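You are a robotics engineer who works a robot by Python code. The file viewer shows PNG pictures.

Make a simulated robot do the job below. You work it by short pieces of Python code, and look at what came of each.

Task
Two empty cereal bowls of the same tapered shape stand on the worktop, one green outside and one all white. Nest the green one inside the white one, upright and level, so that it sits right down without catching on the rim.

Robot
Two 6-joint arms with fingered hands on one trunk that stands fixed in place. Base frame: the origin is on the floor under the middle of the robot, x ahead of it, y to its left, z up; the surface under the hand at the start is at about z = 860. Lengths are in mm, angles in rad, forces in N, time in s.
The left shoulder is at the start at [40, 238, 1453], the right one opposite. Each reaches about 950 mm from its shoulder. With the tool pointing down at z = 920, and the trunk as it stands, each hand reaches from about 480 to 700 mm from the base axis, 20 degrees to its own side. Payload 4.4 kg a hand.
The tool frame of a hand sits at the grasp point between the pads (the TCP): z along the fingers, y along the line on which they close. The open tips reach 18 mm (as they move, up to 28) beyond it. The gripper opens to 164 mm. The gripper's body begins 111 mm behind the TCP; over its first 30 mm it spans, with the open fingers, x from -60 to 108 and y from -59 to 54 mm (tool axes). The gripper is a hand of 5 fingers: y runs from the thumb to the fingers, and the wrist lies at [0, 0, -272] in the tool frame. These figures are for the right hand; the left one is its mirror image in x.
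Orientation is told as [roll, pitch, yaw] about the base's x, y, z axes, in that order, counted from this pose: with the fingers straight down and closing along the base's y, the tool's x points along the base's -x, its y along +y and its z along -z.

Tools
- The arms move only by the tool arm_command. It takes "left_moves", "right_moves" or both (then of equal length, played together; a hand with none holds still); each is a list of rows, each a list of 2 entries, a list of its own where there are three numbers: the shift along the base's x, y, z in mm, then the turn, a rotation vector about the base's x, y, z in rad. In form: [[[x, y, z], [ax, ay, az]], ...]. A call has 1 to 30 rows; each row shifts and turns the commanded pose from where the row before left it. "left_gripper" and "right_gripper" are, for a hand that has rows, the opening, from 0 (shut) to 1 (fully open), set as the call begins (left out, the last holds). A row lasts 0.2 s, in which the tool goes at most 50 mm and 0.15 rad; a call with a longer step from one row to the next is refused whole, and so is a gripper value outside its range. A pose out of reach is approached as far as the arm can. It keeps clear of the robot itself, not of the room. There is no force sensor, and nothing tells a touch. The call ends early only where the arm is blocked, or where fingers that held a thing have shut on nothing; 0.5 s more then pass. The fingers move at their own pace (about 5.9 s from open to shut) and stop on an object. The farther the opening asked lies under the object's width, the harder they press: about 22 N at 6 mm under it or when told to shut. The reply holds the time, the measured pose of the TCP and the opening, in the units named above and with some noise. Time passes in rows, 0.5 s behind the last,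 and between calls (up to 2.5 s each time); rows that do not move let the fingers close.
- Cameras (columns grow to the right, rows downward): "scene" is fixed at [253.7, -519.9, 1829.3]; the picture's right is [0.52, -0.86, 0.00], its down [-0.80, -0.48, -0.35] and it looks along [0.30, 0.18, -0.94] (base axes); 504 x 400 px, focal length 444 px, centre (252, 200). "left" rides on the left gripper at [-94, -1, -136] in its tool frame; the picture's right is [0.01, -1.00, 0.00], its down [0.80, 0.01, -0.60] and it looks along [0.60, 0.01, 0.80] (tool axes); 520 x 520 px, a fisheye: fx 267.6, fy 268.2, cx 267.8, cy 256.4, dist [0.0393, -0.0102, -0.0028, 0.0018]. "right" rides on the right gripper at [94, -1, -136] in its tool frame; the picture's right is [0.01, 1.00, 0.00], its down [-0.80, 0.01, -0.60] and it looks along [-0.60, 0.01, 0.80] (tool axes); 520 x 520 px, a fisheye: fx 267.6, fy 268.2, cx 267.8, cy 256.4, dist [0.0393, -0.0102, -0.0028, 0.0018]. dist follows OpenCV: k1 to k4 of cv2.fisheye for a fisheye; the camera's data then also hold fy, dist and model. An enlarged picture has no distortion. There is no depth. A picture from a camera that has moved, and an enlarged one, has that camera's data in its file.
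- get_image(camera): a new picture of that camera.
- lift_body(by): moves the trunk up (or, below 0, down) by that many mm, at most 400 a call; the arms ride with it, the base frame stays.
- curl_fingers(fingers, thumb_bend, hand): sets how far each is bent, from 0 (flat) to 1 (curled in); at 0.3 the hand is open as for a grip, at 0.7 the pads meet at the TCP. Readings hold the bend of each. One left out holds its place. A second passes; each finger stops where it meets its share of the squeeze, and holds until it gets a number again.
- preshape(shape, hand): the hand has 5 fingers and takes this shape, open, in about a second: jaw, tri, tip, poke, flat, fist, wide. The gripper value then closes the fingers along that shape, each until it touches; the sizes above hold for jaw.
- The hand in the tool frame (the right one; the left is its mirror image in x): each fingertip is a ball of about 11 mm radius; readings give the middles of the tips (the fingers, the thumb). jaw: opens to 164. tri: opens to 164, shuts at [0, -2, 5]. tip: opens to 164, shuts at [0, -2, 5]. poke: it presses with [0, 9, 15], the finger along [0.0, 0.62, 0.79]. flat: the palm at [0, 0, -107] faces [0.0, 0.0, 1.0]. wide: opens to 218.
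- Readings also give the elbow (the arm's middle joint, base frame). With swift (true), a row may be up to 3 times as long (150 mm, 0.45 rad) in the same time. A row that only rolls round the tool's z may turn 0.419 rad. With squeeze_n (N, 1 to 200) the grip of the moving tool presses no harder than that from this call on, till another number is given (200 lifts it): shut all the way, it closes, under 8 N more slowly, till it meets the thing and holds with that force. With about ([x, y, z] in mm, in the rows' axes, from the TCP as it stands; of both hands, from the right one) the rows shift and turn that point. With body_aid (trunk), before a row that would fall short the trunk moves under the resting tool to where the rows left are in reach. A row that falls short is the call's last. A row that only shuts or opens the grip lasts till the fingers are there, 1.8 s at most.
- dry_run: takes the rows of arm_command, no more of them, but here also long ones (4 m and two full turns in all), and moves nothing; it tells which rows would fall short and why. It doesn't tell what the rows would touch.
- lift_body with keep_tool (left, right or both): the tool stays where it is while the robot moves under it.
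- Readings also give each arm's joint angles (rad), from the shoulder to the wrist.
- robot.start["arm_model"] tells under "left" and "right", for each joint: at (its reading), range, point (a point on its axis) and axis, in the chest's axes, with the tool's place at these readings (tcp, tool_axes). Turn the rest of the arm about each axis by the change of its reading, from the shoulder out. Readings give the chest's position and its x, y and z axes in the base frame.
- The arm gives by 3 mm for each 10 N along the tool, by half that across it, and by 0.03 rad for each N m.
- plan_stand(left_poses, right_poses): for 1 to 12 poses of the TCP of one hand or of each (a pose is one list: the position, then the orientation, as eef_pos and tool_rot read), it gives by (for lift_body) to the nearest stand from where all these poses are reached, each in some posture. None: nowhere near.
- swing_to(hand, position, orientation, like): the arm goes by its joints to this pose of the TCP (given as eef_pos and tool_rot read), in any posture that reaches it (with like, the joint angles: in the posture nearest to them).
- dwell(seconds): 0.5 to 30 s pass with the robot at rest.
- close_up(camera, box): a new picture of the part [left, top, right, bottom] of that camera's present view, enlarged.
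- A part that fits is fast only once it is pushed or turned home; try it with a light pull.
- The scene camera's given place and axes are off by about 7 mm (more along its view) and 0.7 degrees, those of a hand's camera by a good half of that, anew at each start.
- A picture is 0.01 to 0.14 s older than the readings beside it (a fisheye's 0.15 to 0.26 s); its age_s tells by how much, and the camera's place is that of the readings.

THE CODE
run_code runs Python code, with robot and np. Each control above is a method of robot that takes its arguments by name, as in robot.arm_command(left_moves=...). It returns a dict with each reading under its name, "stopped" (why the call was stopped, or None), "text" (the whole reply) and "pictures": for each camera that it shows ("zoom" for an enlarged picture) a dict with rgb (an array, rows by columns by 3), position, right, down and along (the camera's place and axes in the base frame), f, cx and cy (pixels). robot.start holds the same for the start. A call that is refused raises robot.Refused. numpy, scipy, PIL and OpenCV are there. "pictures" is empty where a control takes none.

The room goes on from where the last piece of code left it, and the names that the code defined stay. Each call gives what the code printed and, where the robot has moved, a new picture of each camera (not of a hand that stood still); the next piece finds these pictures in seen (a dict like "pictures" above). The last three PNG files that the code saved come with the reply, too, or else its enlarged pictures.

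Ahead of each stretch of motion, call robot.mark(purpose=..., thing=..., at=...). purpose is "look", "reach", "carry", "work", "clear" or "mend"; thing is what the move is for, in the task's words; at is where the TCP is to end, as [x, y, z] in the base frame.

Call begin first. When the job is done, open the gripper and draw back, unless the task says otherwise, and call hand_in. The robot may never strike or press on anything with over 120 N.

Request:
begin()

```text
The code runs in /workdir/runs/start0.
time_s: 0.0
left_eef_pos: [630.0, -29.5, 1141.3]
left_tool_rot: [0.001, 0.002, 0.003]
left_grip_width: 163.9
left_shape: jaw
left_bend: [0.3, 0.3]
left_fingertips: [[-42.5, 92.7, 6.0], [-13.0, 92.8, 5.5], [13.7, 92.8, 7.1], [43.0, 92.7, 5.9], [-0.1, -96.9, 3.6]]
left_joint angles: [1.169, -0.166, 0.0, 0.902, 0.106, -1.977, 2.044]
left_elbow: [344.5, 113.5, 1313.0]
right_eef_pos: [377.6, -565.2, 1204.0]
right_tool_rot: [0.001, 0.002, 0.002]
right_grip_width: 163.8
right_shape: jaw
right_bend: [0.3, 0.3]
right_fingertips: [[42.9, 92.9, 6.7], [13.7, 93.5, 7.2], [-14.3, 92.6, 6.4], [-43.1, 92.8, 6.5], [0.5, -96.3, 4.1]]
right_joint angles: [-0.199, 1.925, 0.0, 1.777, -1.26, 1.309, 1.71]
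right_elbow: [52.6, -574.6, 1556.9]
trunk travel left (down, up): [-692.0, 50.0]
chest position: [8.8, -5.5, 1438.2]
chest axes: [[1.0, 0.0002, -0.0065], [-0.0002, 1.0, 0.0042], [0.0065, -0.0042, 1.0]]
at 0 s; pictures: scene, right, left
```

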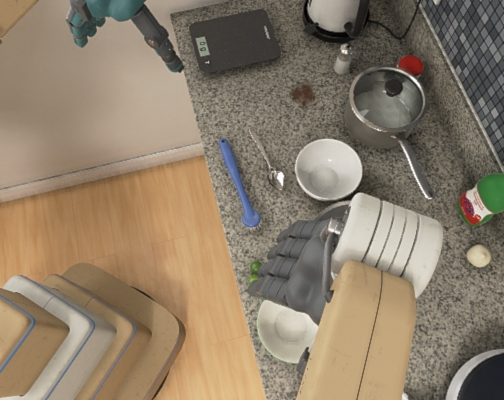

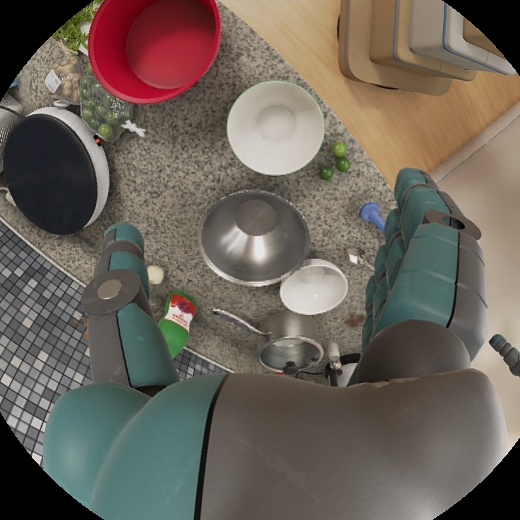

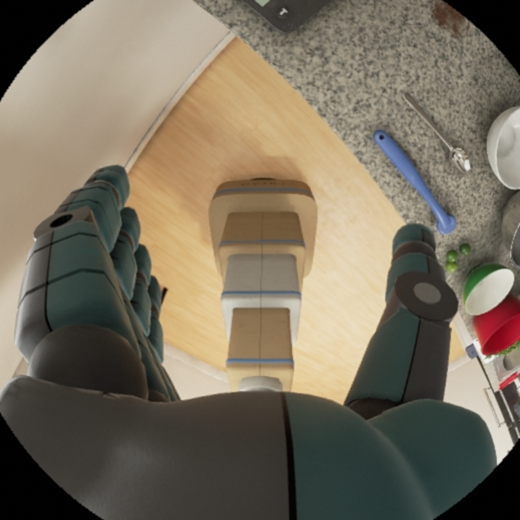

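```python
import pprint
s=robot.start
print(s.keys())
for k,p in s['pictures'].items():
    print(k,{a:b for a,b in p.items() if a!='rgb'})
pprint.pprint(s['arm_model'])
z1=robot.close_up(camera='scene',box=[240,110,400,237])
z2=robot.close_up(camera='right',box=[200,60,360,220])
z3=robot.close_up(camera='right',box=[190,170,370,350])
for z in (z1,z2,z3):
    print({a:b for a,b in z['pictures']['zoom'].items() if a!='rgb'}, z['pictures']['zoom']['rgb'].shape)
```

```text
dict_keys(['stopped', 'text', 'time_s', 'left_eef_pos', 'left_tool_rot', 'left_grip_width', 'left_shape', 'left_bend', 'left_fingertips', 'left_joint angles', 'left_elbow', 'right_eef_pos', 'right_tool_rot', 'right_grip_width', 'right_shape', 'right_bend', 'right_fingertips', 'right_joint angles', 'right_elbow', 'trunk travel left (down, up)', 'chest position', 'chest axes', 'pictures', 'arm_model'])
scene {'position': array([ 253.7, -519.9, 1829.3]), 'right': array([ 0.515 , -0.8572,  0.    ]), 'down': array([-0.803 , -0.4824, -0.3499]), 'along': array([ 0.2999,  0.1802, -0.9368]), 'f': 443.9, 'cx': 252.0, 'cy': 200.0, 'age_s': 0.015}
right {'position': array([ 282.1, -568.2, 1342.3]), 'right': array([-0.0133,  0.9999,  0.0012]), 'down': array([0.8019, 0.01  , 0.5973]), 'along': array([ 0.5972,  0.0089, -0.8021]), 'f': 267.6, 'cx': 267.8, 'cy': 256.4, 'fy': 268.2, 'dist': array([ 0.0393, -0.0102, -0.0028,  0.0018]), 'model': 'fisheye', 'age_s': 0.209}
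left {'position': array([ 724. ,  -29.8, 1275.3]), 'right': array([-0.0112, -0.9999,  0.    ]), 'down': array([-0.7996,  0.009 ,  0.6005]), 'along': array([-0.6005,  0.0067, -0.7996]), 'f': 267.6, 'cx': 267.8, 'cy': 256.4, 'fy': 268.2, 'dist': array([ 0.0393, -0.0102, -0.0028,  0.0018]), 'model': 'fisheye', 'age_s': 0.209}
{'left': {'at': [1.16989, -0.16563, 0.0, 0.90199, 0.10629, -1.97746, 2.04326],
          'axis': [[0.0017, -0.9566, -0.2915],
                   [0.385, -0.2684, 0.883],
                   [0.0, 0.0, 0.0],
                   [-0.4128, -0.9058, -0.0953],
                   [-0.8139, 0.4138, -0.4078],
                   [-0.4538, -0.8911, 0.0015],
                   [-0.0112, 0.0074, 0.9999]],
          'point': [[11.5, 176.5, 0.4],
                    [31.0, 244.7, 12.6],
                    [118.6, 209.9, -36.1],
                    [334.7, 120.5, -122.6],
                    [432.4, 74.5, -108.0],
                    [613.0, -17.3, -17.5],
                    [613.6, -17.7, -72.5]],
          'range': [[-1.15192, 2.96706],
                    [-0.40143, 2.56563],
                    [0.0, 0.0],
                    [0.03491, 2.51327],
                    [-2.86234, 2.86234],
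                    [-2.00713, 2.00713],
                    [-3.00197, 3.00197]],
          'slides': [False, False, False, False, False, False, False],
          'tcp': [616.1, -19.4, -289.5],
          'tool_axes': [[-0.9999, -0.0015, -0.0112],
                        [-0.0014, 1.0, -0.0074],
                        [0.0112, -0.0074, -0.9999]]},
 'right': {'at': [-0.19967, 1.92457, 0.0, 1.7764, -1.25978, 1.309, 1.71095],
           'axis': [[-0.0018, -0.9541, 0.2996],
                    [-0.9813, 0.0594, 0.1834],
                    [0.0, 0.0, 0.0],
                    [0.1925, 0.3444, 0.9189],
                    [0.9588, 0.1331, -0.2508],
                    [-0.1397, 0.9902, -0.0088],
                    [0.0094, -0.0076, -0.9999]],
           'point': [[11.5, -164.3, 1.8],
                     [7.2, -236.2, 2.5],
                     [8.2, -335.5, 39.6],
                     [40.5, -569.3, 120.4],
                     [147.1, -584.0, 103.6],
                     [359.9, -554.5, 47.9],
                     [360.5, -554.9, -7.1]],
           'range': [[-1.15192, 2.96706],
                     [-0.40143, 2.56563],
                     [0.0, 0.0],
                     [0.03491, 2.51327],
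                     [-2.86234, 2.86234],
                     [-2.00713, 2.00713],
                     [-3.00197, 3.00197]],
           'slides': [False, False, False, False, False, False, False],
           'tcp': [362.5, -556.6, -224.0],
           'tool_axes': [[-1.0, -0.0002, -0.0094],
                         [-0.0001, 1.0, -0.0076],
                         [0.0094, -0.0076, -0.9999]]}}
{'position': array([ 253.7, -519.9, 1829.3]), 'right': array([ 0.515 , -0.8572,  0.    ]), 'down': array([-0.803 , -0.4824, -0.3499]), 'along': array([ 0.2999,  0.1802, -0.9368]), 'f': 1398.1, 'cx': 37.8, 'cy': 283.5, 'age_s': 0.015} (400, 504, 3)
{'position': array([ 282.1, -568.2, 1342.3]), 'right': array([-0.0133,  0.9999,  0.0012]), 'down': array([0.8019, 0.01  , 0.5973]), 'along': array([ 0.5972,  0.0089, -0.8021]), 'f': 664.7, 'cx': 219.4, 'cy': 610.6, 'age_s': 0.209} (520, 520, 3)
{'position': array([ 282.1, -568.2, 1342.3]), 'right': array([-0.0133,  0.9999,  0.0012]), 'down': array([0.8019, 0.01  , 0.5973]), 'along': array([ 0.5972,  0.0089, -0.8021]), 'f': 714.5, 'cx': 222.2, 'cy': 248.6, 'age_s': 0.209} (520, 520, 3)
at 0 s; pictures: 002_zoom.png, 003_zoom.png, 004_zoom.png
```

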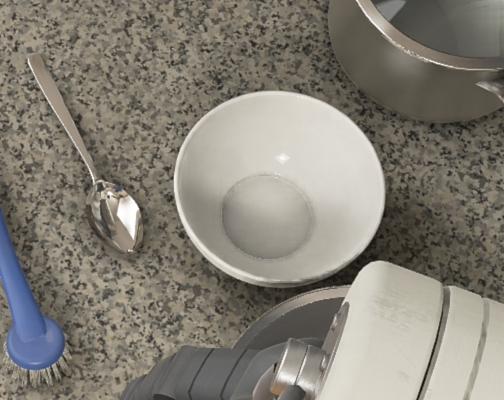

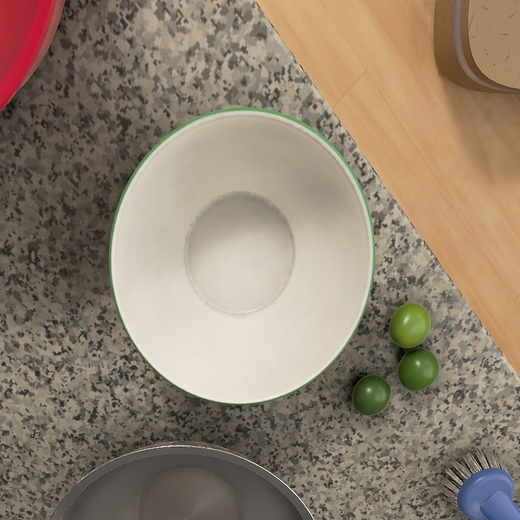

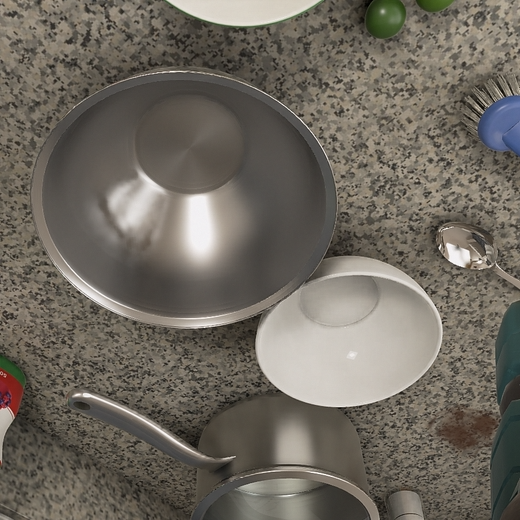

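```python
z4=robot.close_up(camera='scene',box=[235,280,345,367])
z5=robot.close_up(camera='left',box=[445,250,519,324])
z6=robot.close_up(camera='left',box=[430,100,519,200])
for z in (z4,z5,z6):
    print({a:b for a,b in z['pictures']['zoom'].items() if a!='rgb'}, z['pictures']['zoom']['rgb'].shape)
```

```text
{'position': array([ 253.7, -519.9, 1829.3]), 'right': array([ 0.515 , -0.8572,  0.    ]), 'down': array([-0.803 , -0.4824, -0.3499]), 'along': array([ 0.2999,  0.1802, -0.9368]), 'f': 2033.9, 'cx': 77.9, 'cy': -365.9, 'age_s': 0.015} (400, 504, 3)
{'position': array([ 724. ,  -29.8, 1275.3]), 'right': array([-0.0112, -0.9999,  0.    ]), 'down': array([-0.7996,  0.009 ,  0.6005]), 'along': array([-0.6005,  0.0067, -0.7996]), 'f': 899.1, 'cx': -687.4, 'cy': 112.6, 'age_s': 0.209} (520, 520, 3)
{'position': array([ 724. ,  -29.8, 1275.3]), 'right': array([-0.0112, -0.9999,  0.    ]), 'down': array([-0.7996,  0.009 ,  0.6005]), 'along': array([-0.6005,  0.0067, -0.7996]), 'f': 599.3, 'cx': -415.3, 'cy': 622.3, 'age_s': 0.209} (520, 520, 3)
at 0 s; pictures: 005_zoom.png, 006_zoom.png, 007_zoom.png
```

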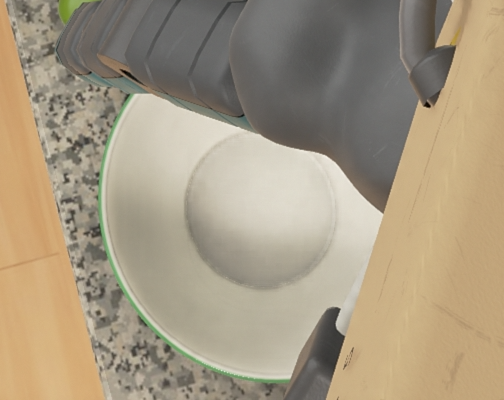

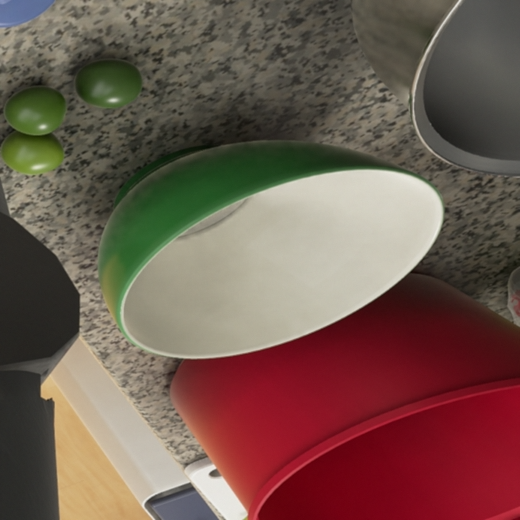

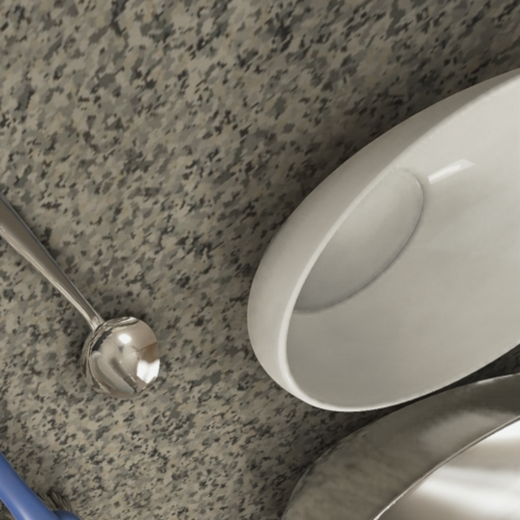

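```python
import cv2
from PIL import Image
from scipy.optimize import least_squares
Z=lambda z:z['pictures']['zoom']
def ray(p,uv):
    uv=np.atleast_2d(np.array(uv,float))
    if p.get('model')=='fisheye':
        K=np.array([[p['f'],0,p['cx']],[0,p['fy'],p['cy']],[0,0,1]])
        n=cv2.fisheye.undistortPoints(uv.reshape(-1,1,2),K,np.array(p['dist'])).reshape(-1,2)
    else:
        n=(uv-[p['cx'],p['cy']])/p['f']
    d=n[:,:1]*p['right']+n[:,1:]*p['down']+p['along']
    return d/np.linalg.norm(d,axis=1,keepdims=True)
def proj(p,X):
    X=np.atleast_2d(np.array(X,float))-p['position']
    c=np.stack([X@p['right'],X@p['down'],X@p['along']],1)
    if p.get('model')=='fisheye':
        r=np.hypot(c[:,0],c[:,1]);th=np.arctan2(r,c[:,2]);k=p['dist']
        td=th*(1+k[0]*th**2+k[1]*th**4+k[2]*th**6+k[3]*th**8)
        return np.stack([p['cx']+p['f']*td*c[:,0]/r,p['cy']+p['fy']*td*c[:,1]/r],1)
    return c[:,:2]/c[:,2:]*p['f']+[p['cx'],p['cy']]
def onz(p,uv,z):
    d=ray(p,uv);return p['position']+d*((z-p['position'][2])/d[:,2:])
def tri(obs):
    A=np.zeros((3,3));b=np.zeros(3)
    for p,uv in obs:
        d=ray(p,uv)[0];M=np.eye(3)-np.outer(d,d);A+=M;b+=M@p['position']
    X=np.linalg.solve(A,b)
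    return X,[np.linalg.norm(np.cross(X-p['position'],ray(p,uv)[0])) for p,uv in obs]
def circ(c,n=720):
    t=np.linspace(0,2*np.pi,n,endpoint=False)
    return np.stack([c[0]+c[3]*np.cos(t),c[1]+c[3]*np.sin(t),np.full(n,c[2])],1)
def fitc(obs,c0):
    def r(c):
        return np.concatenate([np.linalg.norm(onz(p,uv,c[2])[:,:2]-c[:2],axis=1)-c[3] for p,uv in obs])
    o=least_squares(r,c0);return o.x,np.sqrt(np.mean(o.fun**2))
def fit1(p,uv,z):
    P=onz(p,uv,z)[:,:2]
    o=least_squares(lambda c:np.linalg.norm(P-c[:2],axis=1)-c[2],[*P.mean(0),70]);return o.x.round(1),np.sqrt(np.mean(o.fun**2)).round(2)
gR=[(240,107),(109,255),(375,250),(240,406),(150,150),(330,143),(150,366),(340,352)]
gS=[(99,200),(108,140),(130,97),(110,275),(150,333),(200,365),(250,380),(285,383)]
gL=[(120,310),(140,265),(200,220),(270,185),(360,168),(420,177),(444,212),(420,260),(350,315),(270,348),(190,358),(135,345)]
wS=[(174,185),(275,91),(386,190),(280,283),(205,119),(350,118),(205,251),(355,255)]
wR=[(256,342),(350,272),(442,335),(350,407),(283,388),(417,384),(415,290),(290,291)]
wL=[(279,350),(295,280),(350,205),(420,140),(500,92),(295,398),(350,411),(430,393),(510,350)]
print(fitc([(Z(z2),gR),(Z(z4),gS),(Z(z5),gL)],[350,-550,930,70]))
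print(fitc([(Z(z1),wS),(Z(z3),wR),(Z(z6),wL)],[650,-450,930,70]))
for z in (915,925,935,945):
    print(z,'g',fit1(Z(z2),gR,z),fit1(Z(z4),gS,z),fit1(Z(z5),gL,z))
    print(z,'w',fit1(Z(z3),wR,z),fit1(Z(z1),wS,z),fit1(Z(z6),wL,z))
# inner bottoms
gbR=[(186,252),(240,191),(295,252),(240,315)]
gbS=[(185,210),(260,291),(337,210),(210,152)]
wbS=[(221,216),(267,174),(314,216),(267,259)]
wbR=[(301,300),(340,326),(380,295),(312,318),(368,316)]
wbL=[(424,195),(405,168),(400,255),(350,296),(305,312)]
print(fitc([(Z(z2),gbR),(Z(z4),gbS)],[350,-550,870,30]))
print(fitc([(Z(z1),wbS),(Z(z3),wbR),(Z(z6),wbL)],[650,-450,870,30]))
for z in (860,870,880):
    print(z,fit1(Z(z2),gbR,z),fit1(Z(z4),gbS,z),fit1(Z(z1),wbS,z),fit1(Z(z3),wbR,z),fit1(Z(z6),wbL,z))
print('limes',tri([(Z(z2),(410,325)),(Z(z5),(32,152))]),tri([(Z(z2),(418,369)),(Z(z5),(36,110))]),tri([(Z(z2),(371,395)),(Z(z5),(109,83))]))
print('spoon neck',tri([(Z(z1),(98,182)),(Z(z3),(497,267)),(Z(z6),(99,324))]))
sR=[(31,200),(180,68),(337,200),(190,328),(75,105),(295,110),(80,291),(295,290)]
for z in (930,950,970):print(fit1(Z(z3),sR,z))
sS=[(240,335),(280,303),(340,286)]
sL=[(411,110),(430,48),(460,3),(440,160),(500,175)]
print(fitc([(Z(z3),sR),(Z(z1),sS),(Z(z5),sL)],[550,-550,950,100]))
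```

```text
(array([ 355.74827965, -551.33822294,  935.12957796,   73.05787238]), np.float64(3.3667430824210025))
(array([ 685.68511876, -458.91842921,  932.83846793,   73.97189306]), np.float64(3.9283256509131967))
915 g (array([ 355.8, -554. ,   77.1]), np.float64(0.49)) (array([ 362.6, -549.8,   73.6]), np.float64(0.59)) (array([ 332.1, -580.7,   79.1]), np.float64(0.82))
915 w (array([ 698.5, -456.8,   76.8]), np.float64(1.84)) (array([ 700.8, -453.8,   75.2]), np.float64(1.0)) (array([ 682.3, -482.1,   77.9]), np.float64(0.96))
925 g (array([ 354.1, -554.4,   75.3]), np.float64(0.48)) (array([ 361.4, -549.5,   72.7]), np.float64(0.58)) (array([ 342.9, -565.4,   76.9]), np.float64(0.8))
925 w (array([ 688.7, -459.5,   75. ]), np.float64(1.79)) (array([ 695.9, -454.5,   74.4]), np.float64(0.99)) (array([ 683.5, -469.6,   75.8]), np.float64(0.93))
935 g (array([ 352.3, -554.7,   73.5]), np.float64(0.47)) (array([ 360.2, -549.1,   71.9]), np.float64(0.57)) (array([ 353.8, -550.1,   74.7]), np.float64(0.78))
935 w (array([ 679. , -462.1,   73.2]), np.float64(1.75)) (array([ 691. , -455.3,   73.6]), np.float64(0.98)) (array([ 684.6, -457. ,   73.6]), np.float64(0.9))
945 g (array([ 350.6, -555. ,   71.7]), np.float64(0.46)) (array([ 359. , -548.8,   71.1]), np.float64(0.57)) (array([ 364.7, -534.8,   72.5]), np.float64(0.75))
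945 w (array([ 669.2, -464.7,   71.4]), np.float64(1.71)) (array([ 686.1, -456. ,   72.8]), np.float64(0.97)) (array([ 685.8, -444.4,   71.4]), np.float64(0.88))
(array([ 363.64250884, -552.55809914,  824.28983376,   37.06136376]), np.float64(2.9556586961091074))
(array([ 686.71843259, -459.18596519,  876.09045248,   33.32383895]), np.float64(3.7823179604540624))
860 (array([ 354.9, -553. ,   35.5]), np.float64(0.24)) (array([ 364.5, -551.6,   35. ]), np.float64(0.02)) (array([ 699.7, -453.9,   35. ]), np.float64(0.09)) (array([ 693.4, -457.1,   34.8]), np.float64(0.32)) (array([ 685.1, -477.1,   35.8]), np.float64(0.5))
870 (array([ 353.4, -553.4,   34.8]), np.float64(0.24)) (array([ 363.4, -551.2,   34.6]), np.float64(0.02)) (array([ 695.1, -454.6,   34.6]), np.float64(0.09)) (array([ 684.9, -459.4,   34.1]), np.float64(0.31)) (array([ 686. , -466.3,   35. ]), np.float64(0.49))
880 (array([ 351.9, -553.7,   34. ]), np.float64(0.23)) (array([ 362.2, -550.9,   34.3]), np.float64(0.02)) (array([ 690.5, -455.3,   34.2]), np.float64(0.08)) (array([ 676.3, -461.7,   33.4]), np.float64(0.31)) (array([ 686.9, -455.6,   34.1]), np.float64(0.47))
limes (array([ 391.44241227, -439.58396234,  875.92919322]), [np.float64(0.39314944993594114), np.float64(0.39314944993593626)]) (array([ 420.53074425, -428.64524769,  874.74269699]), [np.float64(0.06213447413791881), np.float64(0.062134474137894934)]) (array([ 438.87571079, -458.717711  ,  875.49155928]), [np.float64(0.16799723328325022), np.float64(0.16799723328321997)])
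spoon neck (array([ 647.17152233, -335.67165151,  879.83646343]), [np.float64(2.8889866485096847), np.float64(3.68793064636106), np.float64(1.8910299681173286)])
(array([ 560. , -590. ,  106.2]), np.float64(0.64))
(array([ 546.5, -589. ,  101.1]), np.float64(0.6))
(array([ 533. , -587.9,   95.9]), np.float64(0.57))
(array([ 543.795212  , -586.34534333,  959.81972832,  100.30337574]), np.float64(3.9716669307000365))
at 0 s; pictures: none, as the robot has not moved
```

```python
S=s['pictures']
# red tub, pot
rR=[(89,40),(100,80),(145,103),(195,82),(220,35),(215,5),(100,8)]
rL=[(250,510),(290,455),(360,418),(440,392),(515,379)]
print('red',fitc([(S['right'],rR),(Z(z5),rL)],[220,-750,1000,110]))
pS=[(349,100),(388,66),(426,100),(388,134),(360,124),(415,76)]
pR=[(257,355),(290,338),(324,352),(290,372),(265,343),(315,343)]
print('pot',fitc([(S['scene'],pS),(S['right'],pR)],[880,-480,980,90]))
print('pot handle end',tri([(S['scene'],(428,195)),(S['right'],(215,312))]))
for yaw in (-0.3,0,0.35,0.7):
  for zz in (925,):
    P=[[354,-553,zz,0,0,yaw],[354,-553,1070,0,0,yaw],[683,-460,1050,0,0,yaw],[683,-460,940,0,0,yaw]]
    r=robot.plan_stand(right_poses=P);print(yaw,r['text'])
    r=robot.plan_stand(right_poses=P[:2]);print('  pick',r['text'])
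    r=robot.plan_stand(right_poses=P[2:]);print('  place',r['text'])
```

```text
red (array([ 200.1602178 , -726.80690304,  959.3514247 ,   98.31526849]), np.float64(2.3583232930626887))
pot (array([ 911.06184875, -496.02147592,  948.56372386,   90.91711395]), np.float64(4.333758413484135))
pot handle end (array([ 741.36977531, -674.37032854,  940.45215084]), [np.float64(7.602272361378159), np.float64(7.602272361378241)])
-0.3 by: None
  pick by: 0.0
  place by: None
0 by: None
  pick by: 0.0
  place by: None
0.35 by: None
  pick by: 0.0
  place by: None
0.7 by: None
  pick by: 0.0
  place by: None
at 0 s; pictures: scene
```

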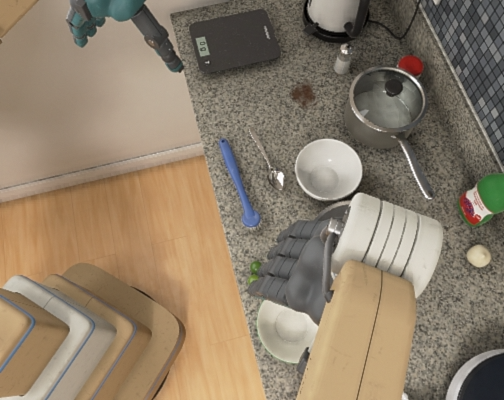

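```python
from scipy.spatial.transform import Rotation as Rot
M=s['arm_model']['right']
ax=np.array(M['axis']);pt=np.array(M['point']);q0=np.array(M['at']);rg=np.array(M['range'])
C0=np.array(s['chest position']);CA=np.array(s['chest axes']).T
R0=np.diag([-1.,1,-1])
def fk(q,C=C0,A=CA,pts=False):
    R=np.eye(3);t=np.zeros(3);P=[]
    for i in range(7):
        P.append(C+A@(R@pt[i]+t))
        if i==2: continue
        Ri=Rot.from_rotvec(ax[i]*(q[i]-q0[i])).as_matrix()
        t=R@(pt[i]-Ri@pt[i])+t;R=R@Ri
    p=C+A@(R@np.array(M['tcp'])+t);Rt=A@R@np.array(M['tool_axes']).T
    return (p,Rt,np.array(P)) if pts else (p,Rt)
print(fk(s['right_joint angles'],pts=True))
def rpy2R(e): return Rot.from_euler('xyz',e).as_matrix()@R0
def R2rpy(R): return Rot.from_matrix(R@R0).as_euler('xyz')
idx=[0,1,3,4,5,6]
def ik(p,R,qi,C=C0,A=CA):
    def f(x):
        q=np.zeros(7);q[idx]=x;a,b=fk(q,C,A)
        return np.r_[a-p,300*Rot.from_matrix(b@R.T).as_rotvec()]
    o=least_squares(f,np.clip(np.array(qi)[idx],rg[idx,0]+1e-4,rg[idx,1]-1e-4),bounds=(rg[idx,0],rg[idx,1]))
    q=np.zeros(7);q[idx]=o.x;return q,np.linalg.norm(o.fun)
def lean(az,a,yaw):
    # fingers lean toward azimuth az by a
    u=np.array([np.sin(az),-np.cos(az),0])
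    return Rot.from_rotvec(u*a).as_matrix()@rpy2R([0,0,yaw])
azw=np.arctan2(-460+241,683-16);print(azw,lean(azw,0.3,0)[:,2])
for dz in (0,-100,-200):
  for a in (0,5,10,15,20,25):
    out=[]
    for zz in (940,1030):
        q,e=ik(np.array([683,-460,zz]),lean(azw,np.radians(a),0),q0,C0+[0,0,dz]);out.append((q.round(2),round(e,1)))
    print(dz,a,out)
for a in (3,5,8,10,15,20,25):
    e=R2rpy(lean(azw,np.radians(a),0))
    print(a,robot.plan_stand(right_poses=[[683,-460,1030,*e],[683,-460,940,*e]])['text'])
```

```text
(array([ 370.1295013 , -560.92518915, 1209.79202511]), array([[-1.0000573 , -0.00218529,  0.00334558],
       [-0.00219962,  1.00002774, -0.00390873],
       [-0.00333689, -0.00391587, -0.99998977]]), array([[  20.34456   , -169.80526   , 1439.23519   ],
       [  16.07745899, -241.70990694, 1439.65840789],
       [  17.34370787, -341.14971539, 1476.37751771],
       [  50.23213544, -575.23986322, 1556.10444945],
       [ 156.74517552, -589.76477559, 1538.59793672],
       [ 369.17577875, -559.82895527, 1481.71682474],
       [ 369.44273261, -560.02582537, 1426.7114507 ]]))
-0.31724608035807433 [ 0.28077319 -0.0921879  -0.95533649]
0 0 [(array([ 1.05,  0.49,  0.  ,  0.18, -2.74,  1.25,  1.28]), np.float64(29.4)), (array([ 1.17,  0.54,  0.  ,  0.18, -2.75,  1.41,  1.27]), np.float64(10.3))]
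0 5 [(array([ 1.04,  0.49,  0.  ,  0.18, -2.74,  1.19,  1.28]), np.float64(12.8)), (array([ 1.01,  0.55,  0.  ,  0.5 , -2.73,  1.5 ,  1.35]), np.float64(0.0))]
0 10 [(array([ 0.93,  0.49,  0.  ,  0.4 , -2.74,  1.23,  1.33]), np.float64(0.0)), (array([ 0.86,  0.55,  0.  ,  0.78, -2.71,  1.53,  1.42]), np.float64(0.0))]
0 15 [(array([ 0.77,  0.49,  0.  ,  0.7 , -2.75,  1.27,  1.41]), np.float64(0.0)), (array([ 0.76,  0.56,  0.  ,  0.95, -2.71,  1.51,  1.47]), np.float64(0.0))]
0 20 [(array([ 0.66,  0.49,  0.  ,  0.87, -2.77,  1.24,  1.46]), np.float64(0.0)), (array([ 0.68,  0.56,  0.  ,  1.09, -2.72,  1.47,  1.51]), np.float64(0.0))]
0 25 [(array([ 0.58,  0.48,  0.  ,  1.  , -2.8 ,  1.19,  1.5 ]), np.float64(0.0)), (array([ 0.6 ,  0.56,  0.  ,  1.21, -2.74,  1.42,  1.55]), np.float64(0.0))]
-100 0 [(array([ 1.18,  0.55,  0.  ,  0.18, -2.75,  1.43,  1.27]), np.float64(8.7)), (array([ 1.25,  0.6 ,  0.  ,  0.29, -2.76,  1.64,  1.29]), np.float64(0.0))]
-100 5 [(array([ 1.  ,  0.55,  0.  ,  0.54, -2.72,  1.53,  1.36]), np.float64(0.0)), (array([ 1.04,  0.61,  0.  ,  0.71, -2.69,  1.74,  1.4 ]), np.float64(0.0))]
-100 10 [(array([ 0.87,  0.56,  0.  ,  0.8 , -2.7 ,  1.56,  1.43]), np.float64(0.0)), (array([ 0.93,  0.62,  0.  ,  0.92, -2.67,  1.74,  1.46]), np.float64(0.0))]
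-100 15 [(array([ 0.77,  0.56,  0.  ,  0.97, -2.7 ,  1.54,  1.48]), np.float64(0.0)), (array([ 0.84,  0.63,  0.  ,  1.08, -2.66,  1.72,  1.51]), np.float64(0.0))]
-100 20 [(array([ 0.68,  0.57,  0.  ,  1.11, -2.71,  1.49,  1.52]), np.float64(0.0)), (array([ 0.76,  0.64,  0.  ,  1.21, -2.66,  1.68,  1.55]), np.float64(0.0))]
-100 25 [(array([ 0.61,  0.56,  0.  ,  1.22, -2.74,  1.44,  1.55]), np.float64(0.0)), (array([ 0.69,  0.64,  0.  ,  1.33, -2.67,  1.62,  1.59]), np.float64(0.0))]
-200 0 [(array([ 1.25,  0.6 ,  0.  ,  0.32, -2.76,  1.67,  1.3 ]), np.float64(0.0)), (array([ 1.37,  0.64,  0.  ,  0.33, -2.78,  1.8 ,  1.3 ]), np.float64(0.0))]
-200 5 [(array([ 1.05,  0.62,  0.  ,  0.72, -2.69,  1.76,  1.4 ]), np.float64(0.0)), (array([ 1.18,  0.66,  0.  ,  0.72, -2.7 ,  1.9 ,  1.4 ]), np.float64(0.0))]
-200 10 [(array([ 0.94,  0.63,  0.  ,  0.93, -2.66,  1.76,  1.46]), np.float64(0.0)), (array([ 1.07,  0.68,  0.  ,  0.93, -2.65,  1.9 ,  1.46]), np.float64(0.0))]
-200 15 [(array([ 0.85,  0.64,  0.  ,  1.09, -2.65,  1.74,  1.51]), np.float64(0.0)), (array([ 0.98,  0.69,  0.  ,  1.09, -2.62,  1.88,  1.52]), np.float64(0.0))]
-200 20 [(array([ 0.78,  0.65,  0.  ,  1.22, -2.65,  1.7 ,  1.55]), np.float64(0.0)), (array([ 0.91,  0.71,  0.  ,  1.23, -2.61,  1.85,  1.56]), np.float64(0.0))]
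-200 25 [(array([ 0.7 ,  0.65,  0.  ,  1.33, -2.66,  1.64,  1.59]), np.float64(0.0)), (array([ 0.83,  0.72,  0.  ,  1.35, -2.6 ,  1.8 ,  1.61]), np.float64(0.0))]
3 by: None
5 by: None
8 by: None
10 by: None
15 by: -200.0
20 by: -200.0
25 by: -200.0
at 0 s; pictures: scene
```

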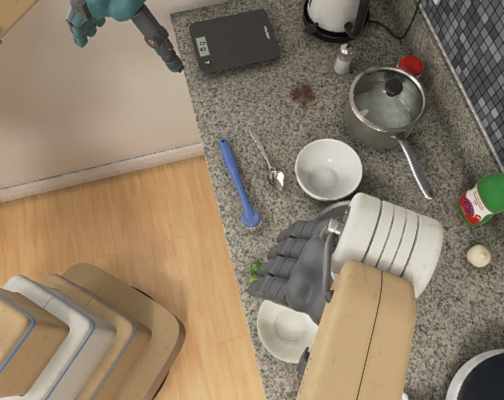

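```python
p0=np.array(s['right_eef_pos']);Rs=rpy2R(s['right_tool_rot'])
def rows_from(poses,p,R):
    out=[]
    for pp,RR in poses:
        pp=np.array(pp,float)
        out.append([(pp-p).tolist(),Rot.from_matrix(RR@R.T).as_rotvec().tolist()]);p,R=pp,RR
    return out
for a in (0,10,15,20,25,30):
    Rw=lean(azw,np.radians(a),0)
    r=robot.dry_run(right_moves=rows_from([([354,-553,1000],Rw),([354,-553,925],Rw),([354,-553,1060],Rw),([683,-460,1040],Rw),([683,-460,940],Rw)],p0,Rs))
    print(a,r['text'],'\n')
```

```text
0 right hand would fall short: row 4, 5 (row 4: the arm is stretched; short by 3.0 mm and 0.0 rad; the last pose is in reach with the trunk moved by -100.0 mm; with body_aid the robot looks for a place from which the rows are in reach)
right fingertips at the last pose, as now bent (base frame): [[633.0, -368.0, 937.0], [662.0, -368.0, 937.0], [690.0, -368.0, 937.0], [719.0, -368.0, 937.0], [676.0, -557.0, 940.0]] 

10 every row is in reach
right fingertips at the last pose, as now bent (base frame): [[635.0, -368.0, 925.0], [664.0, -368.0, 930.0], [691.0, -368.0, 934.0], [720.0, -368.0, 939.0], [676.0, -557.0, 945.0]] 

15 right hand would fall short: row 1, 3 (row 1: the arm can't take that pose from this posture; short by 192.0 mm and 0.244 rad; another posture of the arm reaches the last pose; with body_aid the robot looks for a place from which the rows are in reach)
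right fingertips at the last pose, as now bent (base frame): [[637.0, -369.0, 919.0], [665.0, -369.0, 926.0], [692.0, -369.0, 933.0], [720.0, -368.0, 941.0], [676.0, -557.0, 948.0]] 

20 right hand would fall short: row 1, 3 (row 1: the arm can't take that pose from this posture; short by 201.0 mm and 0.349 rad; another posture of the arm reaches the last pose; with body_aid the robot looks for a place from which the rows are in reach)
right fingertips at the last pose, as now bent (base frame): [[639.0, -370.0, 913.0], [667.0, -369.0, 923.0], [693.0, -369.0, 932.0], [720.0, -368.0, 942.0], [675.0, -557.0, 950.0]] 

25 right hand would fall short: row 1, 2, 3 (row 1: the arm can't take that pose from this posture; short by 202.0 mm and 0.436 rad; another posture of the arm reaches the last pose; with body_aid the robot looks for a place from which the rows are in reach)
right fingertips at the last pose, as now bent (base frame): [[642.0, -371.0, 908.0], [669.0, -370.0, 920.0], [694.0, -369.0, 931.0], [721.0, -368.0, 943.0], [674.0, -556.0, 953.0]] 

30 right hand would fall short: row 1, 2, 3, 4 (row 1: the arm can't take that pose from this posture; short by 202.0 mm and 0.524 rad; another posture of the arm reaches the last pose; with body_aid the robot looks for a place from which the rows are in reach)
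right fingertips at the last pose, as now bent (base frame): [[645.0, -372.0, 903.0], [671.0, -371.0, 917.0], [695.0, -370.0, 930.0], [721.0, -368.0, 944.0], [674.0, -556.0, 955.0]]
at 0 s; pictures: scene
```

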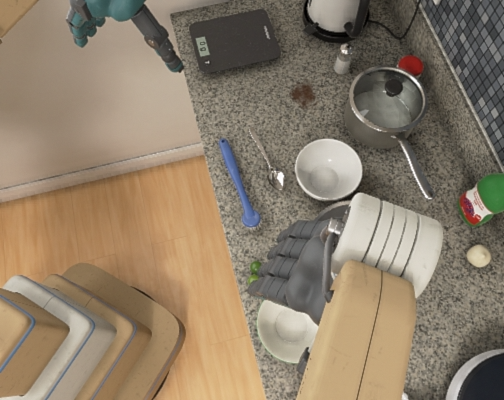

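```python
cg,_=fit1(Z(z5),gL,934);print(cg)
sil=[(112,316),(103,297),(98,272),(100,247),(108,224),(120,204),(140,184),(165,166),(195,153),(230,144),(270,140),(310,143),(350,152),(390,164)]
for z in range(934,864,-5):
    P=onz(Z(z5),sil,z);d=np.linalg.norm(P[:,:2]-cg[:2],axis=1);print(z,d.min().round(1),d.argmin())
foot=[(114,197),(128,178),(150,162),(180,150),(210,145)]
for z in (860,865):print(np.linalg.norm(onz(Z(z5),foot,z)[:,:2]-cg[:2],axis=1))
off=np.array([7,-4,-5.])
for dz,a in ((-120,0),(-120,3),(0,6)):
    print('dz',dz,a)
    q=q0.copy();Rw=rpy2R([0,-np.radians(a),0.15])
    W=[p0+[0,0,dz],[354,-553,1010],[354,-553,925],[354,-553,1040],[450,-500,1060],[560,-470,1060],[683,-460,1035],[683,-460,940]]
    for w in W:
        q,e=ik(np.array(w)-off,Rw,q,C0+[0,0,dz]);print(np.round(w),q.round(2),round(e,1),fk(q,C0+[0,0,dz],pts=True)[2][3].round())
print(Rw[:,2])
im=Image.fromarray(Z(z5)['rgb']).resize((1040,1040),Image.LANCZOS);im.save('a.png')
```

```text
[ 352.7 -551.6   74.9]
934 77.7 13
929 74.8 13
924 72.9 13
919 72.0 13
914 69.7 12
909 67.6 12
904 66.3 2
899 63.1 11
894 59.5 3
889 55.2 4
884 50.1 4
879 43.7 6
874 36.5 6
869 29.4 6
[30.378545   27.90593577 26.874613   27.0676237  30.25818868]
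[34.69806356 34.59284429 34.25554533 33.26041443 33.51160339]
dz -120 0
[ 378. -565. 1084.] [-0.12  1.83  0.    1.77 -1.33  1.4   1.58] 0.0 [  47. -584. 1408.]
[ 354 -553 1010] [-0.25  1.74  0.    1.87 -1.47  1.29  1.65] 0.0 [  34. -592. 1374.]
[ 354 -553  925] [-0.14  1.33  0.    1.82 -1.83  1.5   1.63] 0.0 [  23. -586. 1233.]
[ 354 -553 1040] [-0.32  1.93  0.    1.85 -1.29  1.18  1.61] 5.4 [  50. -576. 1434.]
[ 450 -500 1060] [-0.69  2.57  0.    1.72 -0.53  0.75  1.26] 18.7 [ 175. -454. 1552.]
[ 560 -470 1060] [-0.68  2.57  0.    1.68 -0.37  0.65  1.13] 102.7 [ 174. -454. 1553.]
[ 683 -460 1035] [-0.75  2.57  0.    1.62 -0.1   0.52  0.87] 200.1 [ 183. -457. 1543.]
[ 683 -460  940] [-0.88  2.57  0.    1.66  0.13  0.38  0.6 ] 228.8 [ 199. -464. 1521.]
dz -120 3
[ 378. -565. 1084.] [-0.21  1.93  0.    1.77 -1.25  1.27  1.55] 9.2 [  51. -575. 1437.]
[ 354 -553 1010] [-0.41  1.93  0.    1.88 -1.32  1.04  1.61] 5.9 [  49. -576. 1432.]
[ 354 -553  925] [-0.21  1.4   0.    1.85 -1.79  1.37  1.64] 0.0 [  12. -591. 1257.]
[ 354 -553 1040] [-0.33  1.93  0.    1.85 -1.3   1.14  1.6 ] 15.5 [  49. -576. 1434.]
[ 450 -500 1060] [-0.69  2.57  0.    1.73 -0.53  0.71  1.26] 8.8 [ 175. -454. 1552.]
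[ 560 -470 1060] [-0.69  2.57  0.    1.69 -0.35  0.61  1.11] 93.1 [ 174. -454. 1553.]
[ 683 -460 1035] [-0.75  2.57  0.    1.63 -0.06  0.49  0.83] 191.3 [ 183. -457. 1542.]
[ 683 -460  940] [-0.89  2.57  0.    1.67  0.21  0.36  0.53] 220.9 [ 199. -464. 1520.]
dz 0 6
[ 378. -565. 1204.] [-0.22  1.93  0.    1.77 -1.24  1.23  1.54] 19.4 [  50. -575. 1557.]
[ 354 -553 1010] [-0.25  1.31  0.    1.84 -1.88  1.3   1.61] 0.0 [-1.000e+00 -5.840e+02  1.349e+03]
[ 354 -553  925] [-0.19  1.02  0.    1.7  -2.12  1.35  1.47] 0.0 [  -4. -544. 1255.]
[ 354 -553 1040] [-0.29  1.45  0.    1.87 -1.76  1.24  1.65] 0.0 [   3. -593. 1395.]
[ 450 -500 1060] [ 0.16  1.04  0.    1.76 -2.07  1.72  1.64] 0.0 [  97. -544. 1268.]
[ 560 -470 1060] [ 0.51  0.75  0.    1.43 -2.39  1.85  1.48] 0.0 [ 213. -466. 1236.]
[ 683 -460 1035] [ 0.93  0.57  0.    0.66 -2.65  1.57  1.23] 0.0 [ 329. -383. 1306.]
[ 683 -460  940] [ 1.04  0.51  0.    0.18 -2.68  1.2   1.1 ] 4.8 [ 353. -352. 1329.]
[ 0.10335472  0.01562054 -0.9945219 ]
at 0 s; pictures: a.png
```

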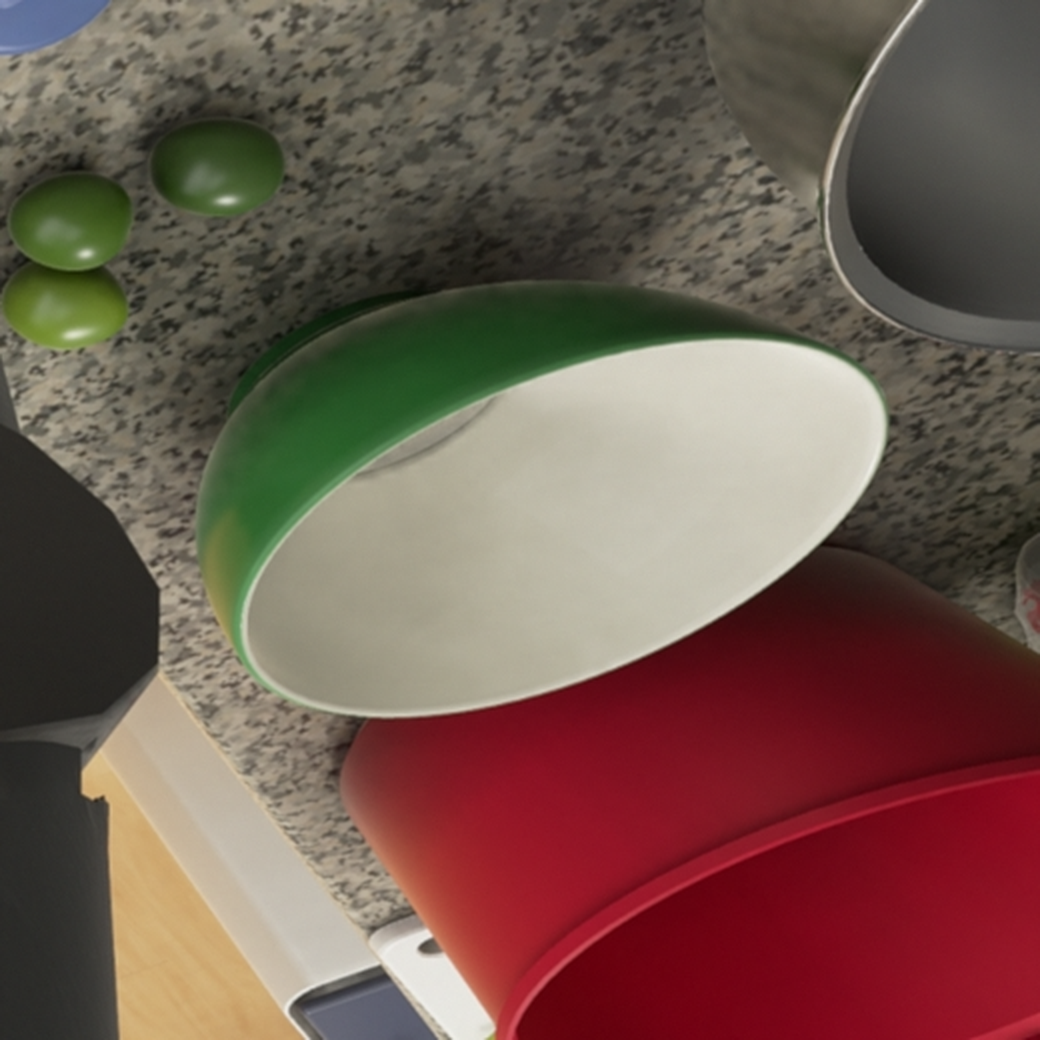

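```python
for dz,a in ((-90,2),(-100,2),(-110,1.5)):
    print('dz',dz,a)
    q=np.array([-0.14,1.5,0,1.82,-1.7,1.4,1.6]);Rw=lean(azw,np.radians(a),0.17)
    W=[[354,-553,990],[354,-553,934],[358,-545,985],[385,-510,1025],[450,-475,1048],[560,-460,1050],[683,-460,1025],[683,-460,950],[690,-460,948]]
    for w in W:
        q,e=ik(np.array(w)-off,Rw,q,C0+[0,0,dz]);print(np.round(w),q.round(2),round(e,1),fk(q,C0+[0,0,dz],pts=True)[2][3].round())
print(robot.dry_run(right_moves=[[[0,0,-1],[0,0,0]]])['text'])
```

```text
dz -90 2
[ 354 -553  990] [-0.22  1.53  0.    1.88 -1.69  1.36  1.66] 0.0 [  20. -596. 1330.]
[ 354 -553  934] [-0.17  1.29  0.    1.83 -1.9   1.45  1.6 ] 0.0 [  14. -582. 1248.]
[ 358 -545  985] [-0.18  1.46  0.    1.89 -1.74  1.41  1.67] 0.0 [  22. -594. 1308.]
[ 385 -510 1025] [ 0.01  1.38  0.    1.93 -1.77  1.62  1.76] 0.0 [  53. -589. 1282.]
[ 450 -475 1048] [ 0.33  1.06  0.    1.82 -2.    1.97  1.74] 0.0 [ 140. -543. 1201.]
[ 560 -460 1050] [ 0.62  0.8   0.    1.45 -2.33  2.01  1.5 ] 15.5 [ 239. -472. 1179.]
[ 683 -460 1025] [ 1.07  0.6   0.    0.63 -2.71  1.74  1.21] 0.0 [ 350. -378. 1262.]
[ 683 -460  950] [ 1.06  0.55  0.    0.45 -2.73  1.55  1.17] 0.0 [ 352. -365. 1250.]
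[ 690 -460  948] [ 1.19  0.55  0.    0.18 -2.76  1.42  1.11] 0.3 [ 370. -349. 1291.]
dz -100 2
[ 354 -553  990] [-0.23  1.58  0.    1.89 -1.65  1.33  1.66] 0.0 [  22. -597. 1338.]
[ 354 -553  934] [-0.18  1.32  0.    1.84 -1.87  1.44  1.62] 0.0 [  15. -585. 1251.]
[ 358 -545  985] [-0.19  1.51  0.    1.9  -1.7   1.39  1.68] 0.0 [  23. -596. 1314.]
[ 385 -510 1025] [ 0.01  1.41  0.    1.94 -1.74  1.61  1.76] 0.0 [  54. -591. 1284.]
[ 450 -475 1048] [ 0.35  1.08  0.    1.82 -1.98  1.98  1.75] 0.0 [ 142. -546. 1198.]
[ 560 -460 1050] [ 0.63  0.82  0.    1.46 -2.31  2.01  1.51] 19.5 [ 238. -476. 1174.]
[ 683 -460 1025] [ 1.08  0.61  0.    0.64 -2.7   1.76  1.21] 0.0 [ 351. -379. 1255.]
[ 683 -460  950] [ 1.05  0.56  0.    0.49 -2.72  1.58  1.18] 0.0 [ 351. -368. 1239.]
[ 690 -460  948] [ 1.14  0.55  0.    0.31 -2.75  1.5   1.14] 0.0 [ 363. -357. 1266.]
dz -110 1.5
[ 354 -553  990] [-0.23  1.62  0.    1.89 -1.6   1.32  1.66] 0.0 [  25. -596. 1342.]
[ 354 -553  934] [-0.17  1.35  0.    1.85 -1.83  1.45  1.62] 0.0 [  17. -588. 1251.]
[ 358 -545  985] [-0.18  1.54  0.    1.9  -1.66  1.39  1.68] 0.0 [  26. -596. 1316.]
[ 385 -510 1025] [ 0.03  1.43  0.    1.93 -1.71  1.62  1.77] 0.0 [  56. -592. 1282.]
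[ 450 -475 1048] [ 0.37  1.09  0.    1.82 -1.96  2.    1.75] 0.0 [ 146. -546. 1193.]
[ 560 -460 1050] [ 0.63  0.84  0.    1.46 -2.28  2.01  1.52] 25.0 [ 237. -480. 1169.]
[ 683 -460 1025] [ 1.1   0.61  0.    0.62 -2.71  1.78  1.21] 0.0 [ 354. -378. 1253.]
[ 683 -460  950] [ 1.07  0.57  0.    0.48 -2.73  1.6   1.17] 0.0 [ 353. -368. 1236.]
[ 690 -460  948] [ 1.16  0.56  0.    0.28 -2.75  1.51  1.13] 0.0 [ 366. -356. 1265.]
every row is in reach
right fingertips at the last pose, as now bent (base frame): [[327.0, -473.0, 1200.0], [356.0, -473.0, 1200.0], [384.0, -473.0, 1200.0], [413.0, -473.0, 1200.0], [370.0, -662.0, 1203.0]]
at 0 s; pictures: scene
```

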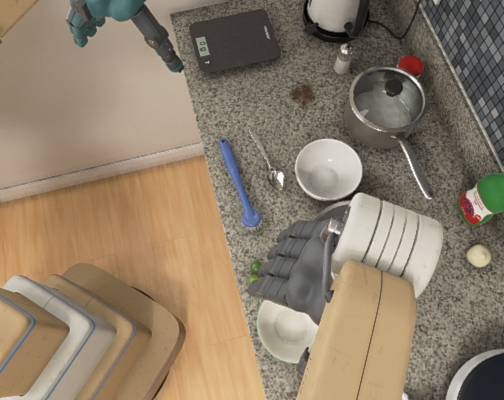

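```python
off=np.array([7,-4,-5.])
for dz,a in ((-50,4),(-70,3.5),(-90,3)):
    print('dz',dz,a)
    q=np.array([-0.14,1.5,0,1.82,-1.7,1.4,1.6]);Rw=lean(azw,np.radians(a),0.1)
    W=[[354,-553,990],[354,-553,934],[356,-548,990],[375,-535,1035],[430,-520,1052],[500,-508,1052],[560,-497,1052],[620,-480,1048],[683,-460,1025],[683,-460,950],[690,-460,948]]
    for w in W:
        q,e=ik(np.array(w)-off,Rw,q,C0+[0,0,dz]);print(np.round(w),q.round(2),round(e,1),fk(q,C0+[0,0,dz],pts=True)[2][3].round())
```

```text
dz -50 4
[ 354 -553  990] [-0.22  1.39  0.    1.88 -1.84  1.36  1.72] 0.0 [   9. -590. 1322.]
[ 354 -553  934] [-0.19  1.17  0.    1.81 -2.03  1.42  1.64] 0.0 [   4. -568. 1250.]
[ 356 -548  990] [-0.21  1.37  0.    1.89 -1.86  1.38  1.73] 0.0 [  11. -589. 1316.]
[ 375 -535 1035] [-0.12  1.43  0.    1.91 -1.78  1.45  1.78] 0.0 [  30. -593. 1337.]
[ 430 -520 1052] [ 0.16  1.19  0.    1.8  -1.95  1.74  1.73] 0.0 [  89. -567. 1264.]
[ 500 -508 1052] [ 0.4   0.95  0.    1.6  -2.19  1.91  1.61] 0.0 [ 167. -519. 1218.]
[ 560 -497 1052] [ 0.58  0.81  0.    1.38 -2.38  1.93  1.5 ] 0.0 [ 228. -476. 1213.]
[ 620 -480 1048] [ 0.76  0.69  0.    1.12 -2.55  1.88  1.4 ] 0.0 [ 284. -432. 1229.]
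[ 683 -460 1025] [ 0.99  0.58  0.    0.68 -2.7   1.67  1.29] 0.0 [ 339. -380. 1273.]
[ 683 -460  950] [ 1.    0.53  0.    0.44 -2.73  1.45  1.24] 0.0 [ 345. -363. 1270.]
[ 690 -460  948] [ 1.13  0.52  0.    0.18 -2.75  1.32  1.18] 0.5 [ 365. -348. 1310.]
dz -70 3.5
[ 354 -553  990] [-0.23  1.47  0.    1.89 -1.77  1.34  1.73] 0.0 [  14. -594. 1330.]
[ 354 -553  934] [-0.19  1.24  0.    1.83 -1.96  1.43  1.66] 0.0 [   7. -576. 1251.]
[ 356 -548  990] [-0.22  1.45  0.    1.9  -1.78  1.36  1.74] 0.0 [  15. -594. 1323.]
[ 375 -535 1035] [-0.12  1.5   0.    1.91 -1.71  1.44  1.78] 0.0 [  33. -595. 1342.]
[ 430 -520 1052] [ 0.18  1.22  0.    1.81 -1.9   1.77  1.75] 0.0 [  93. -571. 1257.]
[ 500 -508 1052] [ 0.43  0.97  0.    1.6  -2.16  1.94  1.62] 0.0 [ 173. -522. 1208.]
[ 560 -497 1052] [ 0.61  0.82  0.    1.38 -2.36  1.97  1.5 ] 0.0 [ 234. -479. 1203.]
[ 620 -480 1048] [ 0.79  0.7   0.    1.12 -2.54  1.92  1.4 ] 0.0 [ 289. -433. 1219.]
[ 683 -460 1025] [ 1.01  0.59  0.    0.68 -2.7   1.71  1.29] 0.0 [ 342. -381. 1263.]
[ 683 -460  950] [ 1.    0.54  0.    0.5  -2.72  1.52  1.25] 0.0 [ 344. -367. 1252.]
[ 690 -460  948] [ 1.08  0.54  0.    0.33 -2.74  1.44  1.21] 0.0 [ 357. -357. 1277.]
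dz -90 3
[ 354 -553  990] [-0.25  1.56  0.    1.9  -1.68  1.3   1.74] 0.0 [  18. -596. 1341.]
[ 354 -553  934] [-0.19  1.3   0.    1.85 -1.9   1.42  1.68] 0.0 [  11. -583. 1254.]
[ 356 -548  990] [-0.23  1.53  0.    1.91 -1.7   1.33  1.75] 0.0 [  19. -596. 1333.]
[ 375 -535 1035] [-0.12  1.58  0.    1.91 -1.63  1.42  1.79] 0.0 [  36. -596. 1349.]
[ 430 -520 1052] [ 0.21  1.26  0.    1.8  -1.86  1.79  1.76] 0.0 [  97. -575. 1251.]
[ 500 -508 1052] [ 0.46  0.99  0.    1.6  -2.13  1.98  1.63] 0.0 [ 179. -525. 1199.]
[ 560 -497 1052] [ 0.65  0.84  0.    1.38 -2.34  2.01  1.51] 0.9 [ 240. -481. 1194.]
[ 620 -480 1048] [ 0.83  0.72  0.    1.11 -2.53  1.95  1.4 ] 0.0 [ 295. -434. 1210.]
[ 683 -460 1025] [ 1.04  0.6   0.    0.68 -2.7   1.75  1.29] 0.0 [ 346. -382. 1253.]
[ 683 -460  950] [ 1.01  0.56  0.    0.53 -2.72  1.57  1.26] 0.0 [ 345. -370. 1237.]
[ 690 -460  948] [ 1.08  0.55  0.    0.39 -2.74  1.51  1.23] 0.0 [ 356. -361. 1257.]
at 0 s; pictures: none, as the robot has not moved
```

```python
robot.mark(purpose='reach',thing='green bowl',at=[354,-553,934])
r=robot.lift_body(by=-80);print(r['text'])
Rg=lean(azw,np.radians(3),0.12)
p=np.array(r['right_eef_pos']);R=rpy2R(r['right_tool_rot'])
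W=[[354,-553,1000],[354,-553,934],[356,-550,990],[378,-540,1035],[430,-532,1050],[500,-524,1050],[560,-512,1050],[620,-492,1048],[683,-460,1025],[683,-460,950],[690,-463,948]]
print(robot.dry_run(right_moves=rows_from([(w,Rg) for w in W],p,R))['text'])
```

```text
time_s: 1.5
left_eef_pos: [629.4, -27.2, 1061.2]
left_tool_rot: [0.001, 0.002, 0.003]
left_grip_width: 163.9
left_shape: jaw
left_bend: [0.3, 0.3]
left_fingertips: [[-42.5, 92.7, 6.0], [-13.0, 92.8, 5.5], [13.7, 92.8, 7.1], [43.0, 92.7, 5.9], [-0.1, -96.9, 3.6]]
left_joint angles: [1.171, -0.164, 0.0, 0.909, 0.105, -1.983, 2.044]
left_elbow: [343.6, 116.2, 1235.1]
right_eef_pos: [377.0, -567.1, 1124.8]
right_tool_rot: [0.001, 0.004, 0.002]
right_grip_width: 163.8
right_shape: jaw
right_bend: [0.3, 0.3]
right_fingertips: [[42.9, 92.9, 6.7], [13.7, 93.5, 7.2], [-14.3, 92.6, 6.4], [-43.1, 92.8, 6.5], [0.5, -96.3, 4.1]]
right_joint angles: [-0.19, 1.918, 0.0, 1.777, -1.264, 1.318, 1.712]
right_elbow: [48.7, -576.3, 1476.2]
trunk travel left (down, up): [-612.0, 130.0]
chest position: [8.4, -5.8, 1358.2]
chest axes: [[1.0, 0.0001, -0.0095], [0.0, 1.0, 0.0041], [0.0095, -0.0041, 0.9999]]
every row is in reach
right fingertips at the last pose, as now bent (base frame): [[631.0, -374.0, 939.0], [660.0, -371.0, 941.0], [688.0, -368.0, 942.0], [716.0, -364.0, 944.0], [696.0, -557.0, 949.0]]
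at 1 s; pictures: scene, right, left
```

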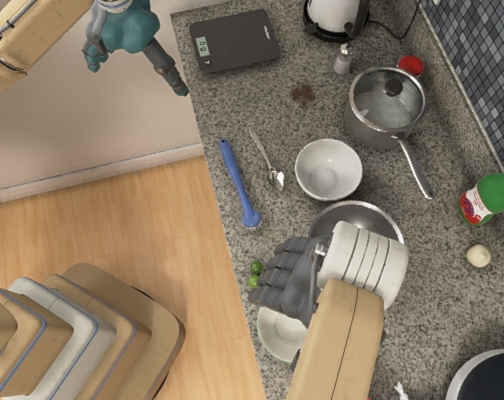

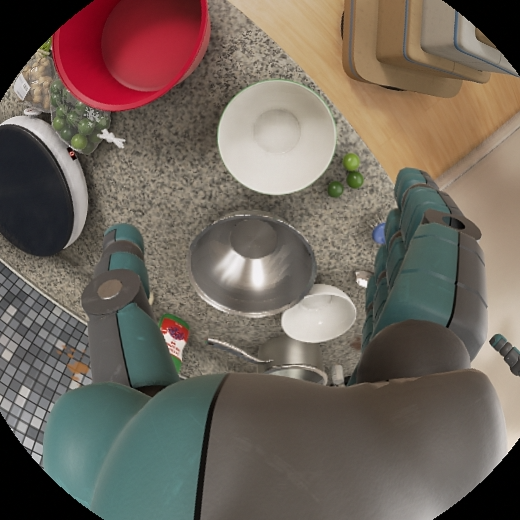

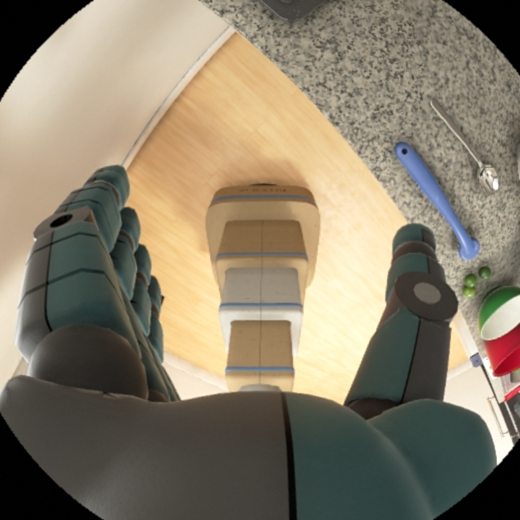

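```python
V1=dict(seen)
from scipy.interpolate import CubicSpline
from scipy.spatial.transform import Slerp
cmd_p=np.array([376.5,-566.3,1124.8]);cmd_R=rpy2R([0.001,0.003,0.002])
def path(W,R1=None,step=35,n=None):
    W=np.vstack([cmd_p,np.array(W,float)])
    d=np.r_[0,np.cumsum(np.linalg.norm(np.diff(W,axis=0),axis=1))]
    cs=CubicSpline(d/d[-1],W,bc_type='natural')
    R1=cmd_R if R1 is None else R1
    n=n or int(np.ceil(d[-1]/step))
    u=np.linspace(0,1,n+1)[1:];u=0.5*u+0.5*(3*u**2-2*u**3)
    sl=Slerp([0,1],Rot.from_matrix([cmd_R,R1]))
    return [(cs(t),sl(min(t,1)).as_matrix()) for t in u]
def go(P,**k):
    global cmd_p,cmd_R,last
    r=robot.arm_command(right_moves=rows_from(P,cmd_p,cmd_R),**k)
    cmd_p,cmd_R=np.array(P[-1][0],float),P[-1][1];last=r
    print({a:r[a] for a in r if a.startswith('right_') or a in('stopped','time_s')});print('cmd',cmd_p.round(1),R2rpy(cmd_R).round(3))
    return r
r=go(path([[353,-554,985]],Rg,n=6))
```

```text
{'stopped': None, 'time_s': 3.8, 'right_eef_pos': [348.0, -555.4, 988.3], 'right_tool_rot': [-0.022, -0.05, 0.116], 'right_grip_width': 163.8, 'right_shape': 'jaw', 'right_bend': [0.3, 0.3], 'right_fingertips': [[42.9, 92.9, 6.7], [13.7, 93.5, 7.2], [-14.3, 92.6, 6.4], [-43.1, 92.8, 6.5], [0.5, -96.3, 4.1]], 'right_joint angles': [-0.269, 1.534, 0.0, 1.902, -1.717, 1.283, 1.726], 'right_elbow': [13.8, -598.4, 1346.1]}
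cmd [ 353. -554.  985.] [-0.022 -0.047  0.121]
at 4 s; pictures: scene, right
```

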